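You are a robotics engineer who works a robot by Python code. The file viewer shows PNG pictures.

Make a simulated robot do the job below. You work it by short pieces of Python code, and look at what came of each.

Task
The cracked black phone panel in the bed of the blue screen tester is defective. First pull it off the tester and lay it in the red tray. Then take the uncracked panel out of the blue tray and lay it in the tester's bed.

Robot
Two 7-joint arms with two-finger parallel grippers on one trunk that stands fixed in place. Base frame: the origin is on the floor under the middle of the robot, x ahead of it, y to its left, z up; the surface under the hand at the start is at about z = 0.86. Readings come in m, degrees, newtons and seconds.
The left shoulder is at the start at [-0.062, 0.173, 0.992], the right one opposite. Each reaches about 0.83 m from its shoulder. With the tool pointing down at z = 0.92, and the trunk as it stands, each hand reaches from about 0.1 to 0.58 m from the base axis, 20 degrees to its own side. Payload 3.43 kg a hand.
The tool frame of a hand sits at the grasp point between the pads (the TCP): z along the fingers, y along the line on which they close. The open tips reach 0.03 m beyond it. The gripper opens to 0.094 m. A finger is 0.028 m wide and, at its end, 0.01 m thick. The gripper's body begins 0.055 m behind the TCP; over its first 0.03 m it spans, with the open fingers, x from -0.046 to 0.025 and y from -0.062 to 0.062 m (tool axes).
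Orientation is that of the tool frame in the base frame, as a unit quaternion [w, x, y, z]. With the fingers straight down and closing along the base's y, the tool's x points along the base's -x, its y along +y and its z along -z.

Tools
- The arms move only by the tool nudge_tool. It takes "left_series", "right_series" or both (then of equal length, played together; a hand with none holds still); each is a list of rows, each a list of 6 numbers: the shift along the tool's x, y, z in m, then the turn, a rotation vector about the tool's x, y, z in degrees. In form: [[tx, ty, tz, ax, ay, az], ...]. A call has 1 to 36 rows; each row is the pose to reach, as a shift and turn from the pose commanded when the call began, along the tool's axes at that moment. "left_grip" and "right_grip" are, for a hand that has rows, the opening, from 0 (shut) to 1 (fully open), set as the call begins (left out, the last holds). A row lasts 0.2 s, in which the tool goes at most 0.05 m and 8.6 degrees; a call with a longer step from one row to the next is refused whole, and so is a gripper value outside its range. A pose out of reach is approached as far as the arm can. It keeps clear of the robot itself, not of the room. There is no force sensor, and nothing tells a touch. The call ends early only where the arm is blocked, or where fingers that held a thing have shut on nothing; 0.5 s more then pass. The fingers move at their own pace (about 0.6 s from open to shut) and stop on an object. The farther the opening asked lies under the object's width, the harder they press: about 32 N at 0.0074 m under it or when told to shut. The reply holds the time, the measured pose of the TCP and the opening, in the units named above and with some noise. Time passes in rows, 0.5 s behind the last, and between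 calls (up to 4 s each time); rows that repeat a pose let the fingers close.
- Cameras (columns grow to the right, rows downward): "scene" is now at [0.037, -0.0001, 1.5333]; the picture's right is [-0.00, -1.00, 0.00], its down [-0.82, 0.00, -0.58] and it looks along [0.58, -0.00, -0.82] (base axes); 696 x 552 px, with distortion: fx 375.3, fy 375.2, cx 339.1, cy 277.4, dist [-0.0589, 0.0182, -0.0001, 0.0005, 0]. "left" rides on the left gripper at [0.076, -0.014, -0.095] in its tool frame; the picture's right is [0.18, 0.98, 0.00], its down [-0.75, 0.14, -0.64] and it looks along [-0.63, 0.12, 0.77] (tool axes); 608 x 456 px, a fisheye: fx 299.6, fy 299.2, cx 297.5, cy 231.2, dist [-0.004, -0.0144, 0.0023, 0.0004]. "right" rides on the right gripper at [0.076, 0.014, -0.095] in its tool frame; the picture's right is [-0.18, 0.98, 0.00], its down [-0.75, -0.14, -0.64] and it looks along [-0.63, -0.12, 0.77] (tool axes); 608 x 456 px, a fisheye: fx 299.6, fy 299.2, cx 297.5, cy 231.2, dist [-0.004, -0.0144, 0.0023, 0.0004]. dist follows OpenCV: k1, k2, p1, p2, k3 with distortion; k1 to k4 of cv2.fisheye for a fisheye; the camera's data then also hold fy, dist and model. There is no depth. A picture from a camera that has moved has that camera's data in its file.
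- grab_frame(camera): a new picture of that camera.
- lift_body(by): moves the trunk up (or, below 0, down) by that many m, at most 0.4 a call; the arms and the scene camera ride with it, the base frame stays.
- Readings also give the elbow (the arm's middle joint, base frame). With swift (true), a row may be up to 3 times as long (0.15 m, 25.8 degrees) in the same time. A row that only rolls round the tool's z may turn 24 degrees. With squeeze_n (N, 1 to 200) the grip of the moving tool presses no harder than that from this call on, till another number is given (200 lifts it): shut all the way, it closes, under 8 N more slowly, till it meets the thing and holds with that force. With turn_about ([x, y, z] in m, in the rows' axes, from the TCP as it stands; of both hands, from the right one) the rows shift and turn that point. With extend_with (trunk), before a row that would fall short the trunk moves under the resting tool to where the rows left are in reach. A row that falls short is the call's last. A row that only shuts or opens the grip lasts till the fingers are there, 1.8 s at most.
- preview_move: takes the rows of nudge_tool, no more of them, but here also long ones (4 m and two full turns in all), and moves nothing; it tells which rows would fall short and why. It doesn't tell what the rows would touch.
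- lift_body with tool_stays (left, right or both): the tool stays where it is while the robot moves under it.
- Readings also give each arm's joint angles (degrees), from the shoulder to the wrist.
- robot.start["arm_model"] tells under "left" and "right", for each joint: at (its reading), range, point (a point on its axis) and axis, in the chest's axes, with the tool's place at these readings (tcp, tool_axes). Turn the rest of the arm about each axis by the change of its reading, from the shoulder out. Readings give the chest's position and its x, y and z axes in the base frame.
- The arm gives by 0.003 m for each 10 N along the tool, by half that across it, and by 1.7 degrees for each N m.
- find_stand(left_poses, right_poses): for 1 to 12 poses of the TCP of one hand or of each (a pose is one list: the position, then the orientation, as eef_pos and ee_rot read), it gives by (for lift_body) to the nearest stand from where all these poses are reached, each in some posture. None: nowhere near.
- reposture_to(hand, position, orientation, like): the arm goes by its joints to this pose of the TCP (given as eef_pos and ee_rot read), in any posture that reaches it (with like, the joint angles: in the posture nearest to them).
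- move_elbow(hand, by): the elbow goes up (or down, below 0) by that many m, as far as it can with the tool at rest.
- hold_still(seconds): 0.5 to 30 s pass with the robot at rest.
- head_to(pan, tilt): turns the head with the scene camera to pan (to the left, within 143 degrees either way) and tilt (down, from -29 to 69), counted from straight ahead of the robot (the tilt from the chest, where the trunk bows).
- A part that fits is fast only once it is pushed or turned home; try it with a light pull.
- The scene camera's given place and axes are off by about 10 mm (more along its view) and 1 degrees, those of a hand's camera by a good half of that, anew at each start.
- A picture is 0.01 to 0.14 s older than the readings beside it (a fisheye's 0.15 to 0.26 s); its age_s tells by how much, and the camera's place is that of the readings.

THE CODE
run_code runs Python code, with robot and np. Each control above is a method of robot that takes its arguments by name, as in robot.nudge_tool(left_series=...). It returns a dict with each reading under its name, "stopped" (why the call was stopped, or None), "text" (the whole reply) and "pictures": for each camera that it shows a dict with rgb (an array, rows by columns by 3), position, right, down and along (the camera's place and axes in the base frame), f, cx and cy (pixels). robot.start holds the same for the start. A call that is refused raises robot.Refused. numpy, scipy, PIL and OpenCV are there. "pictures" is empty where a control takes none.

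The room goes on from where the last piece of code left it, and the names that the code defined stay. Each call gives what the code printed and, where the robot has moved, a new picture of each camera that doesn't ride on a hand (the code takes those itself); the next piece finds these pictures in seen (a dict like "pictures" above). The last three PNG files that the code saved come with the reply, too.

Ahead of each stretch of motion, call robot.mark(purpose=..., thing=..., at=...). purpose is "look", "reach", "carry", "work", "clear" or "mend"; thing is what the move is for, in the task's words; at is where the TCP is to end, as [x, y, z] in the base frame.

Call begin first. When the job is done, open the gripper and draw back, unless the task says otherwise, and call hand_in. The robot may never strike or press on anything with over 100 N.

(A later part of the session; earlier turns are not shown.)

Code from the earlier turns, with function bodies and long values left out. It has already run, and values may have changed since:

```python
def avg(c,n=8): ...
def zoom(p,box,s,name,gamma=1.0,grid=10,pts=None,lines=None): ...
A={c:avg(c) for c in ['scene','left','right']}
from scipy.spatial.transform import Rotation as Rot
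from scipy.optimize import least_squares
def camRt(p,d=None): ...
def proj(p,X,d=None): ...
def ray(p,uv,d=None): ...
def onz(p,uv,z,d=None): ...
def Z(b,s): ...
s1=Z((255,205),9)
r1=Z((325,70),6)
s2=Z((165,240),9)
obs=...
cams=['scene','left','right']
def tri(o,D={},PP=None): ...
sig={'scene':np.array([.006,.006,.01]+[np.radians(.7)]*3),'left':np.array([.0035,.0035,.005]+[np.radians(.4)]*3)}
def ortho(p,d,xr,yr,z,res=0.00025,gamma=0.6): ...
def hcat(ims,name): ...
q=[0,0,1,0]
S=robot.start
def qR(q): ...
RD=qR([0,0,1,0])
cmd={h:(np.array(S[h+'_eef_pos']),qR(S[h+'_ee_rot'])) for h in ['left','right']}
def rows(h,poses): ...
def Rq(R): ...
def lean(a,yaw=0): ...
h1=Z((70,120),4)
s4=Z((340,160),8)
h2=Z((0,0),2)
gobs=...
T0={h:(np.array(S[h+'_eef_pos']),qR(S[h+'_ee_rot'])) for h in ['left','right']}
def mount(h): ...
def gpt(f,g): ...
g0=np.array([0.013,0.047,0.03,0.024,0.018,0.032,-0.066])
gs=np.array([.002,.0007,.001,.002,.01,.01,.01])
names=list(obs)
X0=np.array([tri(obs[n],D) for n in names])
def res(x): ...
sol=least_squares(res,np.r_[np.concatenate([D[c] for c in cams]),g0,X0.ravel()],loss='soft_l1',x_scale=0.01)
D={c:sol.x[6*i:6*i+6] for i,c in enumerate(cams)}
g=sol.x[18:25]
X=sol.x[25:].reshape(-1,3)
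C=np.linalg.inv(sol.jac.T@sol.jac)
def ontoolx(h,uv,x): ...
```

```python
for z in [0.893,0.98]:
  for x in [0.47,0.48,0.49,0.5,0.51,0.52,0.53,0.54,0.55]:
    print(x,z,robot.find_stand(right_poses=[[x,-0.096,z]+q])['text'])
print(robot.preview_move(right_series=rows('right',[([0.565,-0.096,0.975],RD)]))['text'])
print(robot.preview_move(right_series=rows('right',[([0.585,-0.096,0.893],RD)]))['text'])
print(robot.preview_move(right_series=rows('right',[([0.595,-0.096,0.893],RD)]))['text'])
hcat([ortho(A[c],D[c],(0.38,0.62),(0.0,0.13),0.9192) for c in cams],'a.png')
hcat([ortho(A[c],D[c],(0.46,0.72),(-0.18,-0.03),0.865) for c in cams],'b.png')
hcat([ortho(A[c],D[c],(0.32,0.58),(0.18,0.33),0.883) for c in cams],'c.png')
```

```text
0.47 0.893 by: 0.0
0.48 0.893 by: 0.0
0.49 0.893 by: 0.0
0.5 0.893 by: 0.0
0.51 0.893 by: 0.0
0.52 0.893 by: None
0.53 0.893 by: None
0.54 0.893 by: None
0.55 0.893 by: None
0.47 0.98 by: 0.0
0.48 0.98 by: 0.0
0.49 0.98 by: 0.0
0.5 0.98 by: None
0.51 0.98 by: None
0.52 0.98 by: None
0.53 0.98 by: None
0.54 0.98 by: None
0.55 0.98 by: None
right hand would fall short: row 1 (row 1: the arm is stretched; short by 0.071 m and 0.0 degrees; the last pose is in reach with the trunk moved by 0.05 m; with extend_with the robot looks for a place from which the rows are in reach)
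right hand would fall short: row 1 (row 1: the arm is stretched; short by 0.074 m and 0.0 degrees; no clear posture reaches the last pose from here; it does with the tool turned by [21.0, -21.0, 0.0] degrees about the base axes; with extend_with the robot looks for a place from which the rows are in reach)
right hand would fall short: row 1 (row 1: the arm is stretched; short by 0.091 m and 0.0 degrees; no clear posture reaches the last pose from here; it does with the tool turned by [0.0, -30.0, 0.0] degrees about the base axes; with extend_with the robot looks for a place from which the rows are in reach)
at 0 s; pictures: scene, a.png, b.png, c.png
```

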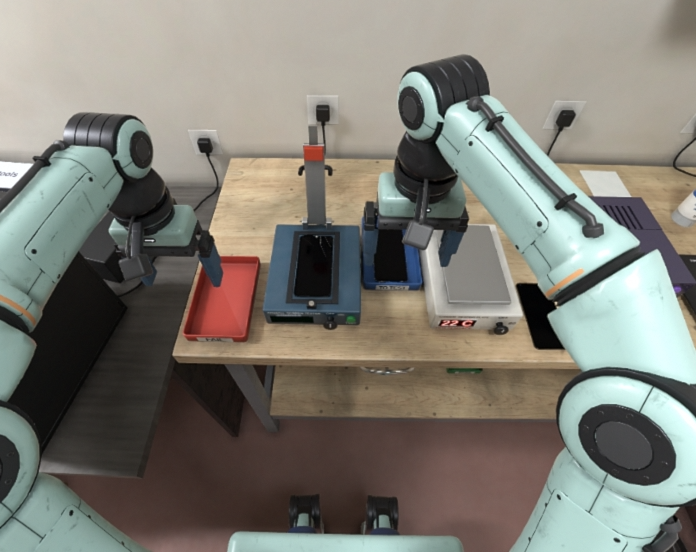

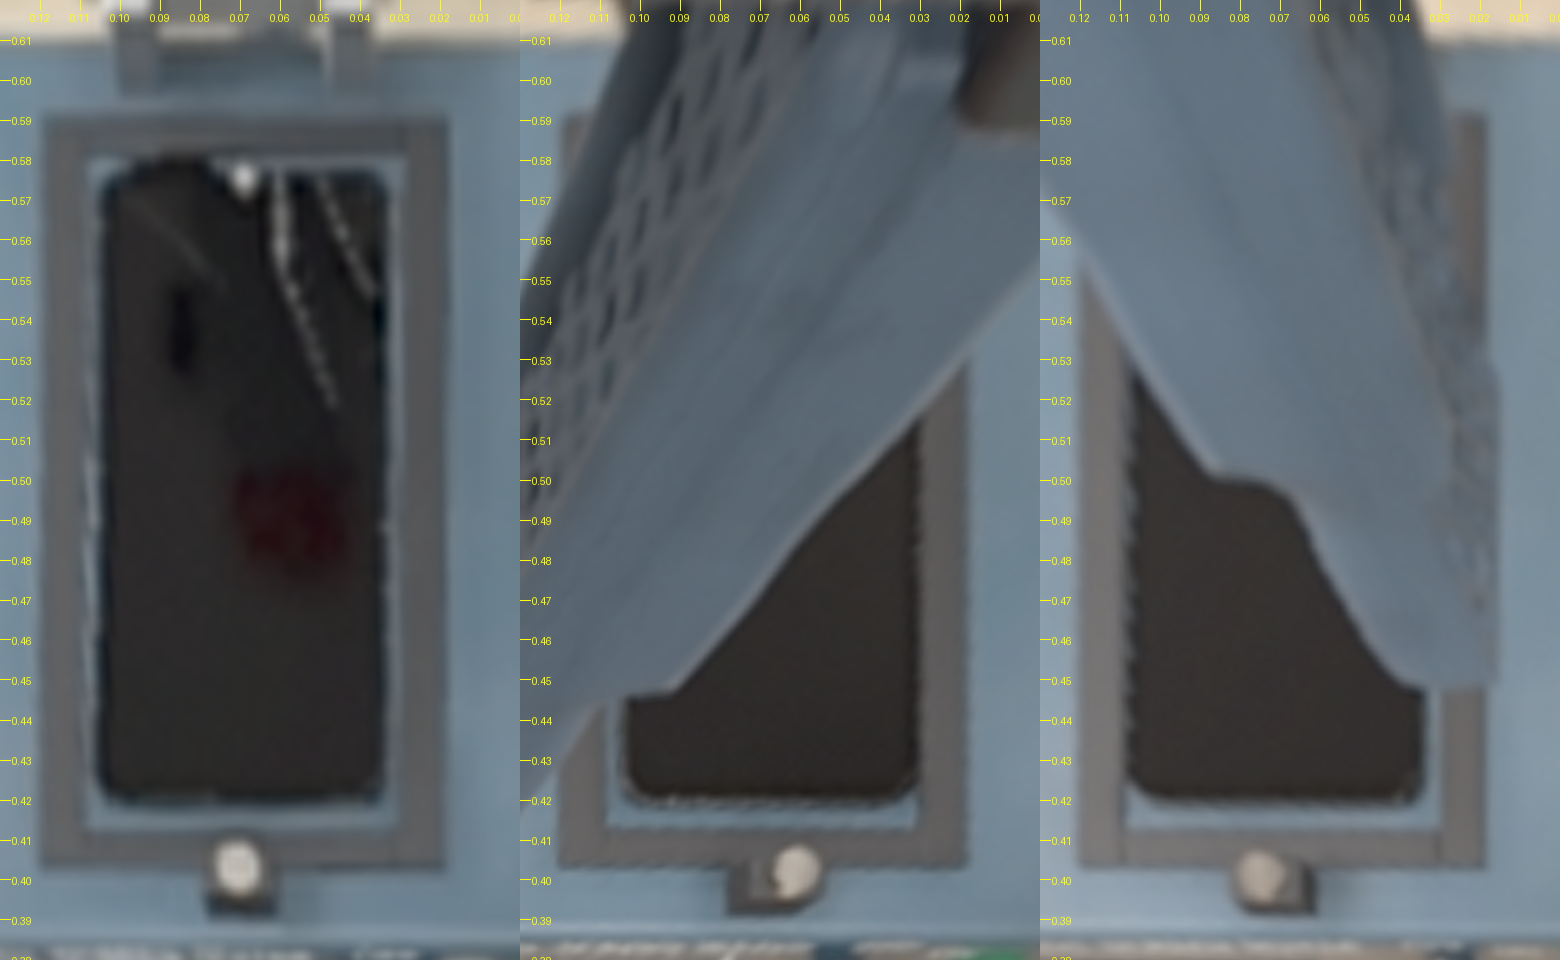

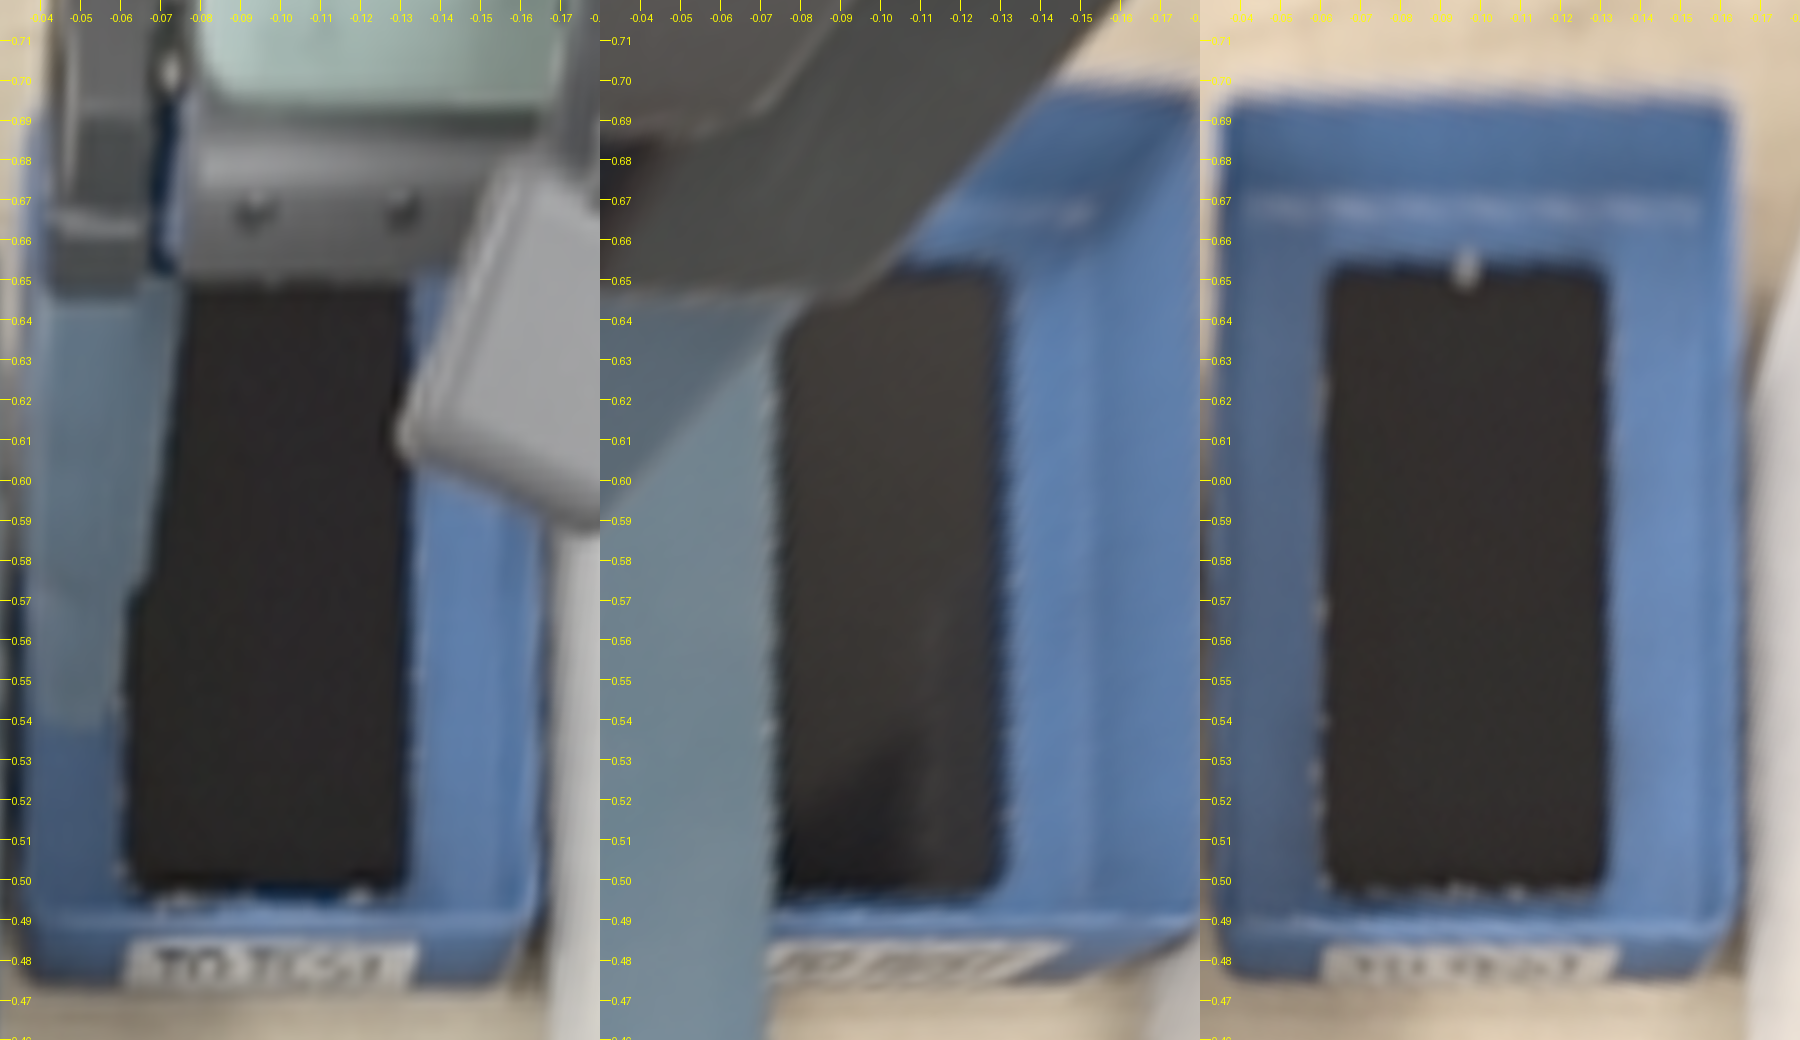

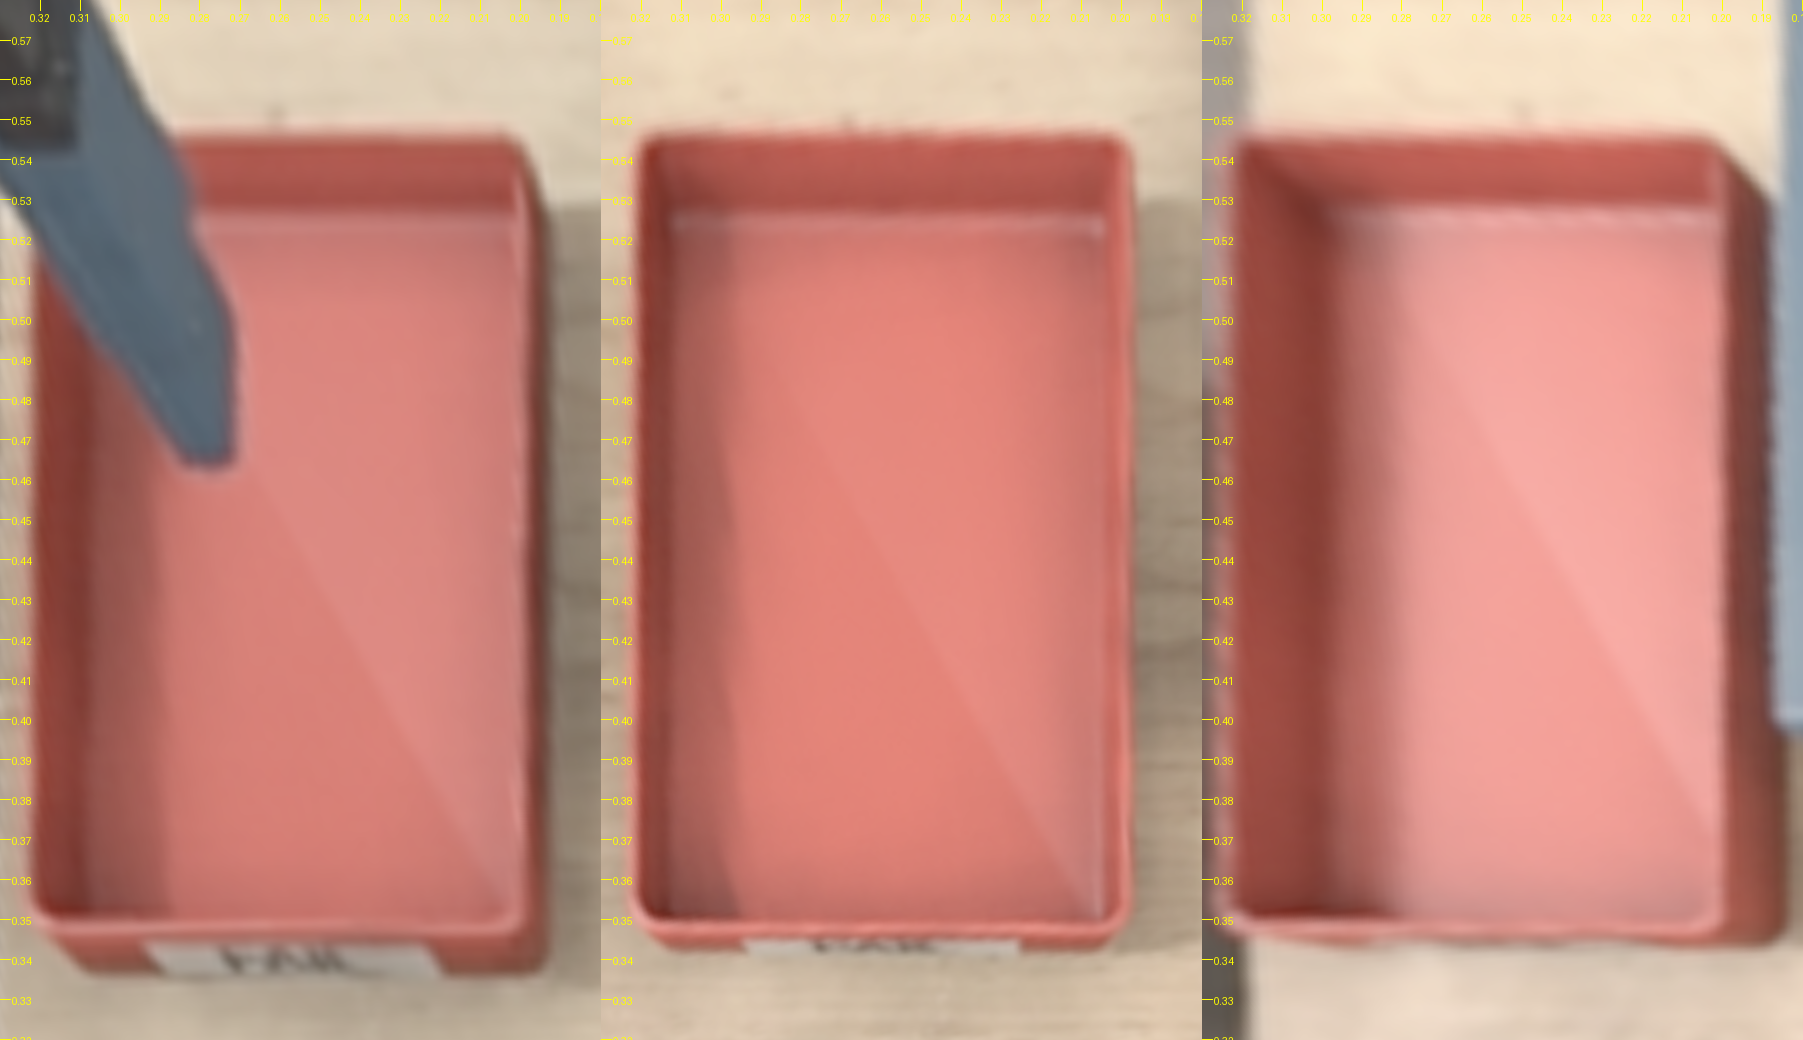

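```python
from scipy.spatial.transform import Slerp
from scipy.special import comb
for h in cmd: cmd[h]=(cmd[h][0],RD)
def bez(pts,n,R0,R1,ease=True):
    pts=np.array(pts,float); m=len(pts)-1; tt=np.linspace(0,1,400)
    B=sum(comb(m,i)*(tt**i*(1-tt)**(m-i))[:,None]*pts[i] for i in range(m+1))
    L=np.r_[0,np.cumsum(np.linalg.norm(np.diff(B,axis=0),axis=1))]+tt*1e-9
    u=np.arange(1,n+1)/n
    if ease: u=(1-np.cos(np.pi*u))/2
    sl=Slerp([0,1],Rot.concatenate([R0,R1]))
    return [(np.array([np.interp(a*L[-1],L,B[:,k]) for k in range(3)]),sl(min(a,1))) for a in u]
def report(r):
    print('t',r['t'],'stopped',r['stopped'],'chest',r['chest position'])
    for h in cmd:
        print(h,r[h+'_eef_pos'],'err',np.round(np.array(r[h+'_eef_pos'])-cmd[h][0],4),'rot err',np.round((qR(r[h+'_ee_rot'])*cmd[h][1].inv()).as_rotvec(degrees=True),2),'w',r[h+'_grip_width'],r[h+'_joint angles'])
def go(left=None,right=None,**kw):
    for h,ps in (('left',left),('right',right)):
        if ps is not None: kw[h+'_series']=rows(h,ps)
    r=robot.nudge_tool(**kw)
    for h,ps in (('left',left),('right',right)):
        if ps is not None: cmd[h]=(np.array(ps[-1][0],float),ps[-1][1])
    report(r)
    if r['stopped']: print(r['text'])
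    return r
RB=lean(0,-0.25)
tg=[0.492,0.0695,0.975]
ps=bez([cmd['left'][0],[0.46,0.10,1.04],tg],11,RD,RB)
pv=robot.preview_move(left_series=rows('left',ps))['text']; print(pv)
if 'every row' in pv:
    robot.mark(purpose='reach',thing='cracked black phone panel',at=[0.492,0.0695,0.95])
    r=go(left=ps,left_grip=0.088/0.094); print(r['text'])
    B={c:avg(c,6) for c in cams}
    zoom(B['left'],(100,0,520,320),4,'l.png',0.6,grid=20)
    zoom(B['right'],(325,70,495,265),6,'r.png',0.6)
    hcat([ortho(B[c],D[c],(0.38,0.62),(0.0,0.13),0.9192) for c in cams],'a.png')
```

```text
every row is in reach
t 2.7 stopped None chest [-0.0914, -0.0007, 0.996]
left [0.493, 0.0683, 0.975] err [ 0.001  -0.0012  0.    ] rot err [0.   0.   0.25] w 0.088 [-18.3, 45.4, 4.4, 48.3, -25.0, 85.8, 21.6]
right [0.3543, -0.0782, 1.153] err [0. 0. 0.] rot err [-0.11  0.    0.  ] w 0.0938 [-33.0, 18.7, 0.7, 64.1, -22.1, 100.2, 28.8]
t: 2.7
left_eef_pos: [0.493, 0.0683, 0.975]
left_ee_rot: [0.0, 0.0, 1.0, 0.0]
left_grip_width: 0.088
left_joint angles: [-18.3, 45.4, 4.4, 48.3, -25.0, 85.8, 21.6]
left_elbow: [0.2105, 0.1628, 1.1697]
right_eef_pos: [0.3543, -0.0782, 1.153]
right_ee_rot: [0.0, 0.0, 1.0, -0.001]
right_grip_width: 0.0938
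right_joint angles: [-33.0, 18.7, 0.7, 64.1, -22.1, 100.2, 28.8]
right_elbow: [0.0966, -0.204, 1.2734]
left joints allow a turn about the tool's z of: [200.0, -160.0]
trunk travel left (down, up): [-0.269, 0.066]
chest position: [-0.0914, -0.0007, 0.996]
chest axes: [[0.9885, 0.0, -0.1514], [0.0, 1.0, 0.0], [0.1514, 0.0, 0.9885]]
head pan, tilt: [-0.1, 54.9]
at 3 s; pictures: scene, l.png, r.png, a.png
```

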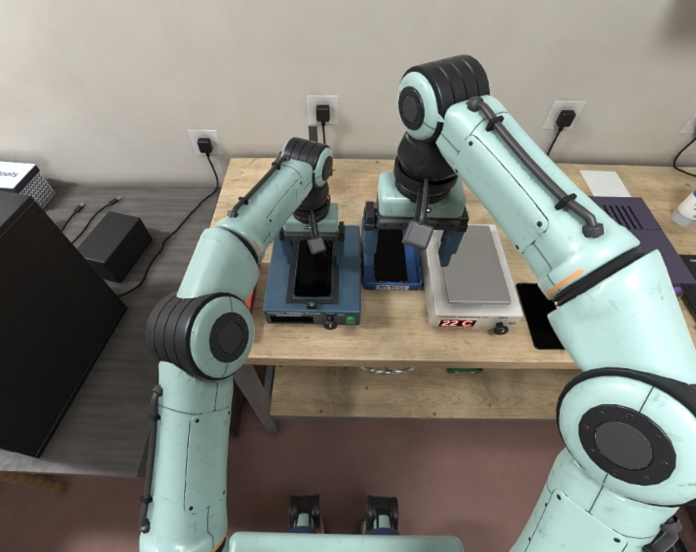

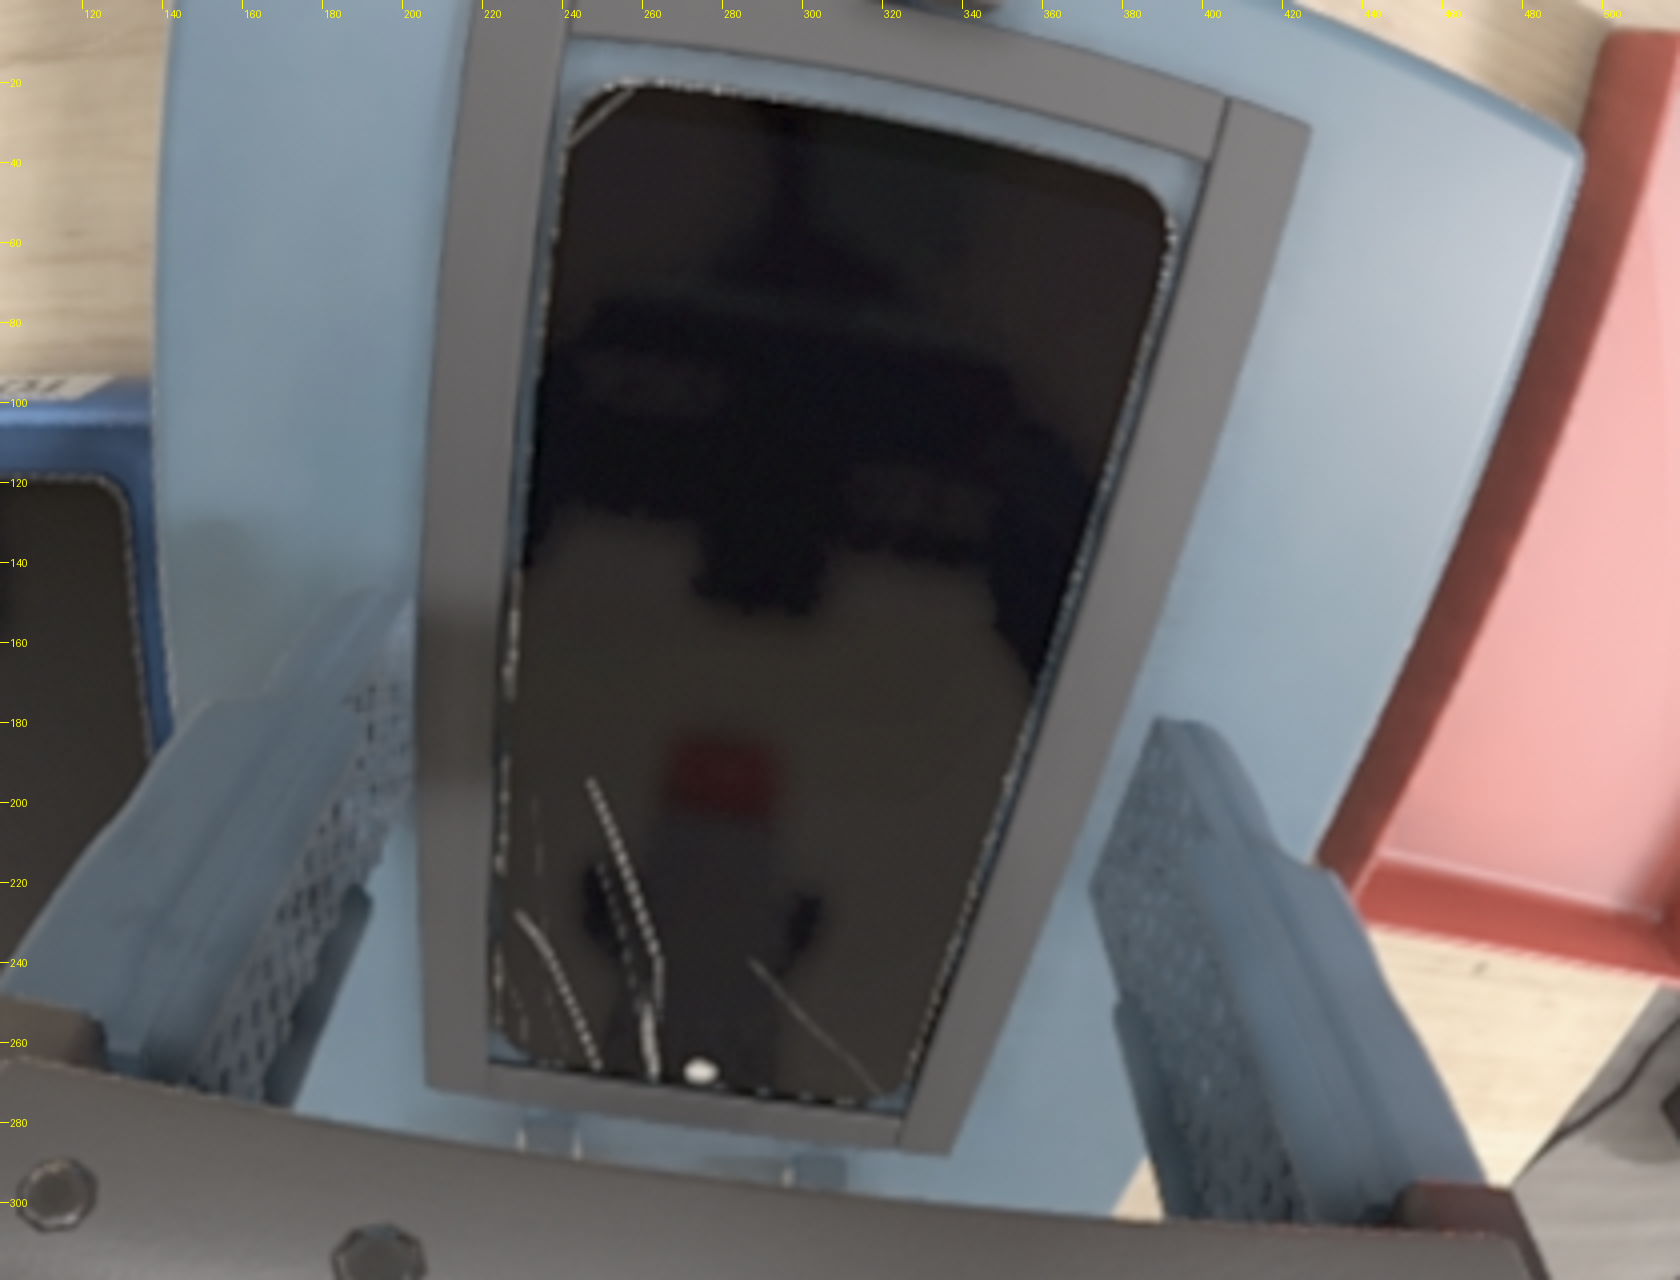

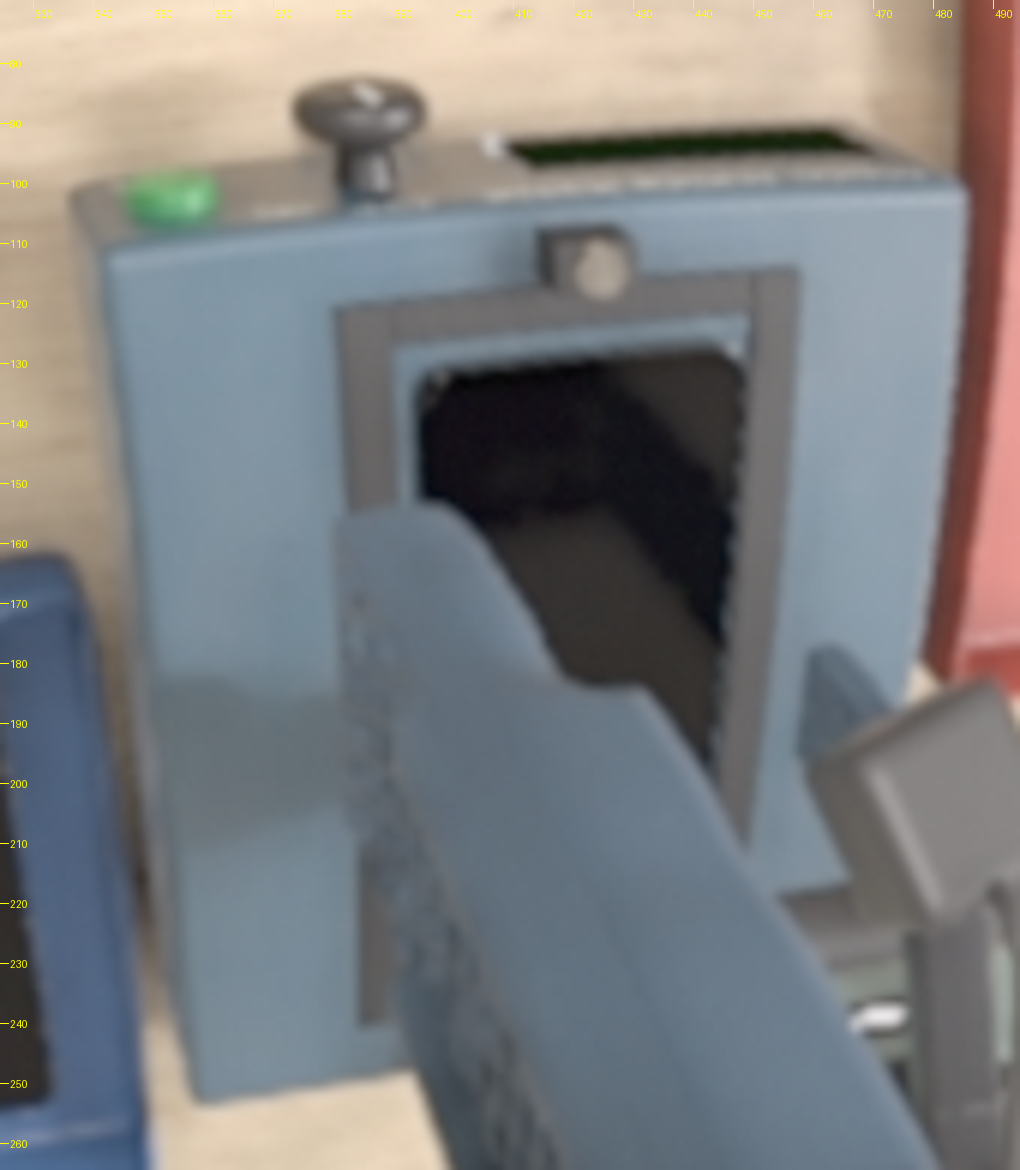

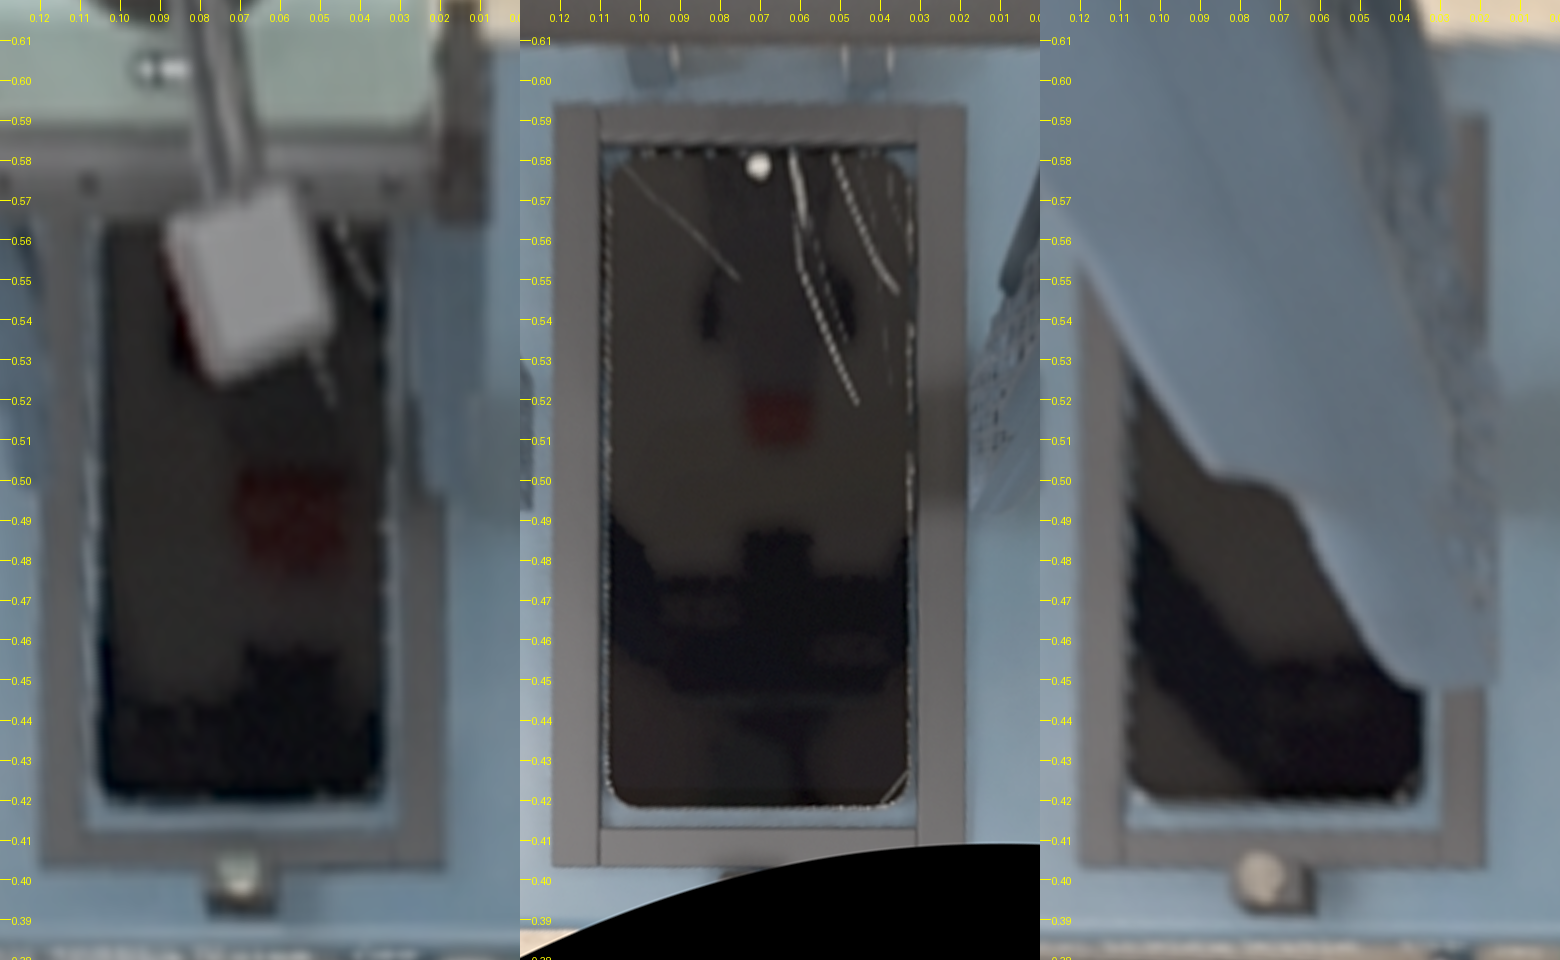

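```python
for h in ['left','right']:
    R,t=camRt(B[h]); Rt=qR(r[h+'_ee_rot']); print(h,Rt.inv().apply(t-np.array(r[h+'_eef_pos'])),(Rt.inv().as_matrix()@R).ravel())
for i in range(3):
    rr=robot.grab_frame(camera='left'); print({k:v for k,v in rr.items() if k in('t','left_eef_pos','left_ee_rot')},rr['pictures']['left']['position'])
b1=Z((100,0),4)
V=dict(A); V['left2']=B['left']; camof={'scene':'scene','left':'left','right':'right','left2':'left'}
obs['oNL']['left2']=b1(1312,127); obs['oFR']['left2']=b1(424,1086); obs['oFL']['left2']=b1(950,1157)
obs['iNR']['left2']=b1(566,36); obs['iNL']['left2']=b1(1210,162)
obs['iFR']={'scene':s1(720,270),'left2':b1(488,1064)}; obs['iFL']={'scene':s1(397,268),'left2':b1(903,1118)}
obs['knot']['left2']=b1(1481,968)
obs['dot']={'scene':s1(554,285),'left2':b1(701,1071)}
obs['crack']={'scene':s1(639,467),'left2':b1(589,779)}
obs['crackN']={'right':r1(437,384),'left2':b1(603,118)}
obs['redFloorFL']['left2']=b1(1662,917)
def fit(verbose=True):
    global D,g,XX_,E
    names=list(obs); views=list(V); 
    X0=np.array([tri(obs[n],{v:D[camof[v]] for v in V},V) for n in names]); nv=len(views)
    fr=[i for i,n in enumerate(names) if n[0] in 'oi' and len(n)==3]
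    def un(x):
        Dd={c:x[6*i:6*i+6] for i,c in enumerate(cams)}; Ee={v:Dd[camof[v]]+x[25+6*i:31+6*i] for i,v in enumerate(views)}
        return Dd,x[18:25],Ee,x[25+6*nv:].reshape(-1,3)
    def res(x):
        Dd,g,Ee,X=un(x); r=[]
        for v in views:
            idx=[i for i,n in enumerate(names) if v in obs[n]]
            r+=list(((proj(V[v],X[idx],Ee[v])-np.array([obs[names[i]][v] for i in idx]))/0.3).ravel())
        for h,c,f,uv in gobs:
            r+=list((proj(A[c],T0[h][0]+T0[h][1].apply(gpt(f,g)),Dd[c])[0]-uv)/(0.6 if c=='scene' else 1.0))
        for c in cams: r+=list(Dd[c]/sig[c])
        r+=list((g-g0)/gs); r+=list((x[25:25+6*nv].reshape(-1,6)/np.array([.0004]*3+[.001]*3)).ravel())
        zz=X[fr,2]; r+=list((zz-zz.mean())/0.0003)
        return np.array(r)
    sol=least_squares(res,np.r_[np.concatenate([D[c] for c in cams]),g,np.zeros(6*nv),X0.ravel()],loss='soft_l1',x_scale=0.01)
    D,g,E,X=un(sol.x); XX_=dict(zip(names,X))
    for c in cams: print(c,D[c][:3],np.degrees(D[c][3:]))
    print(g)
    for n,b in zip(names,X): print(n,b,[np.round(proj(V[c],b,E[c])[0]-uv,1).tolist() for c,uv in obs[n].items()])
    print(np.sqrt(np.diag(np.linalg.inv(sol.jac.T@sol.jac)))[25+6*nv:28+6*nv])
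fit()
zoom(B['left'],(195,215,350,300),10,'l.png',0.5)
zoom(B['left'],(330,0,440,110),10,'l2.png',0.5)
hcat([ortho(B['left'],E['left2'],(0.39,0.61),(0.0,0.13),z,res=0.0002) for z in (XX_['oNL'][2],XX_['dot'][2])],'a.png')
```

```text
left [ 0.0768 -0.0137 -0.096 ] [ 0.1841 -0.7535 -0.6312  0.9829  0.1404  0.119  -0.001  -0.6423  0.7664]
right [ 0.076   0.0153 -0.0954] [-0.1837 -0.7531 -0.6317  0.983  -0.1439 -0.1143 -0.0049 -0.6419  0.7668]
{} [0.4162 0.0546 1.071 ]
{} [0.4162 0.0546 1.071 ]
{} [0.4162 0.0546 1.071 ]
scene [-0.0106  0.0106 -0.0129] [ 0.5703 -0.5844 -0.7869]
left [0.0043 0.0035 0.0023] [ 0.7157 -0.5528  0.1382]
right [ 0.0046 -0.0046  0.003 ] [-0.1997  0.1628  0.7098]
[ 0.0133  0.0475  0.0298  0.0241  0.0214  0.039  -0.0633]
oNL [0.4031 0.1207 0.9205] [[-0.2, -0.1], [-0.0, 0.3], [0.1, 0.1], [0.0, -0.2]]
oNR [0.4029 0.019  0.9207] [[0.0, -0.1], [-0.0, -0.2], [0.1, 0.2]]
oFL [0.5911 0.1205 0.9209] [[-0.1, 0.0], [0.5, 0.3], [-0.2, -0.3]]
oFR [0.5908 0.0183 0.9208] [[0.1, 0.1], [-0.3, -0.1], [0.1, 0.1]]
iNL [0.4126 0.1089 0.9208] [[-0.0, 0.1], [-0.0, 0.0], [0.1, -0.3], [-0.1, 0.1]]
iNR [0.4128 0.0309 0.9206] [[0.2, 0.2], [-0.7, 0.1], [0.5, -0.2], [0.0, 0.1]]
mag [0.396  0.0697 0.9331] [[-0.0, -0.1], [0.0, -0.2], [-0.0, 0.1]]
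dLT [0.3853 0.1518 0.8999] [[-0.1, -0.2], [-0.0, 0.0], [-0.1, -0.2]]
dRT [0.3854 0.0682 0.8991] [[-0.1, 0.0], [-0.0, -0.2], [-0.0, 0.3]]
dLB [0.3851 0.1524 0.8789] [[0.1, -0.3], [0.1, 0.1], [-0.0, -0.6]]
dRB [0.3855 0.0678 0.8776] [[0.1, -0.3], [0.1, -0.0], [-0.0, -0.1]]
knot [0.5698 0.2702 0.8604] [[0.3, 0.4], [0.1, -0.1], [-0.1, 0.0], [0.1, 0.2]]
tcorner [0.3161 0.3435 0.8598] [[0.2, 0.1], [0.1, -0.1], [0.0, 0.5]]
labLT [ 0.4757 -0.0596  0.8809] [[0.2, 0.1], [0.1, 0.1]]
labRT [ 0.4793 -0.1326  0.8755] [[0.2, -0.0], [0.1, -0.0]]
failL [0.3457 0.2951 0.882 ] [[-0.1, 0.1], [-0.1, 0.0]]
failR [0.3469 0.2247 0.8776] [[-0.1, 0.2], [-0.1, 0.1]]
redFloorFL [0.5383 0.3162 0.8666] [[-0.0, -0.1], [0.2, -0.1], [-0.1, 0.1]]
iFR [0.5819 0.0307 0.9207] [[-0.6, -0.2], [-0.1, -0.1]]
iFL [0.5817 0.1089 0.9207] [[-0.0, -0.3], [0.0, -0.1]]
dot [0.5757 0.0699 0.9208] [[-0.0, -0.0], [-0.0, -0.0]]
crack [0.5098 0.0464 0.9318] [[-0.1, 0.1], [-0.0, 0.0]]
crackN [0.4228 0.0375 0.9248] [[-0.4, 2.2], [0.1, -0.1]]
[0.001  0.0005 0.0016]
at 3 s; pictures: l.png, l2.png, a.png
```

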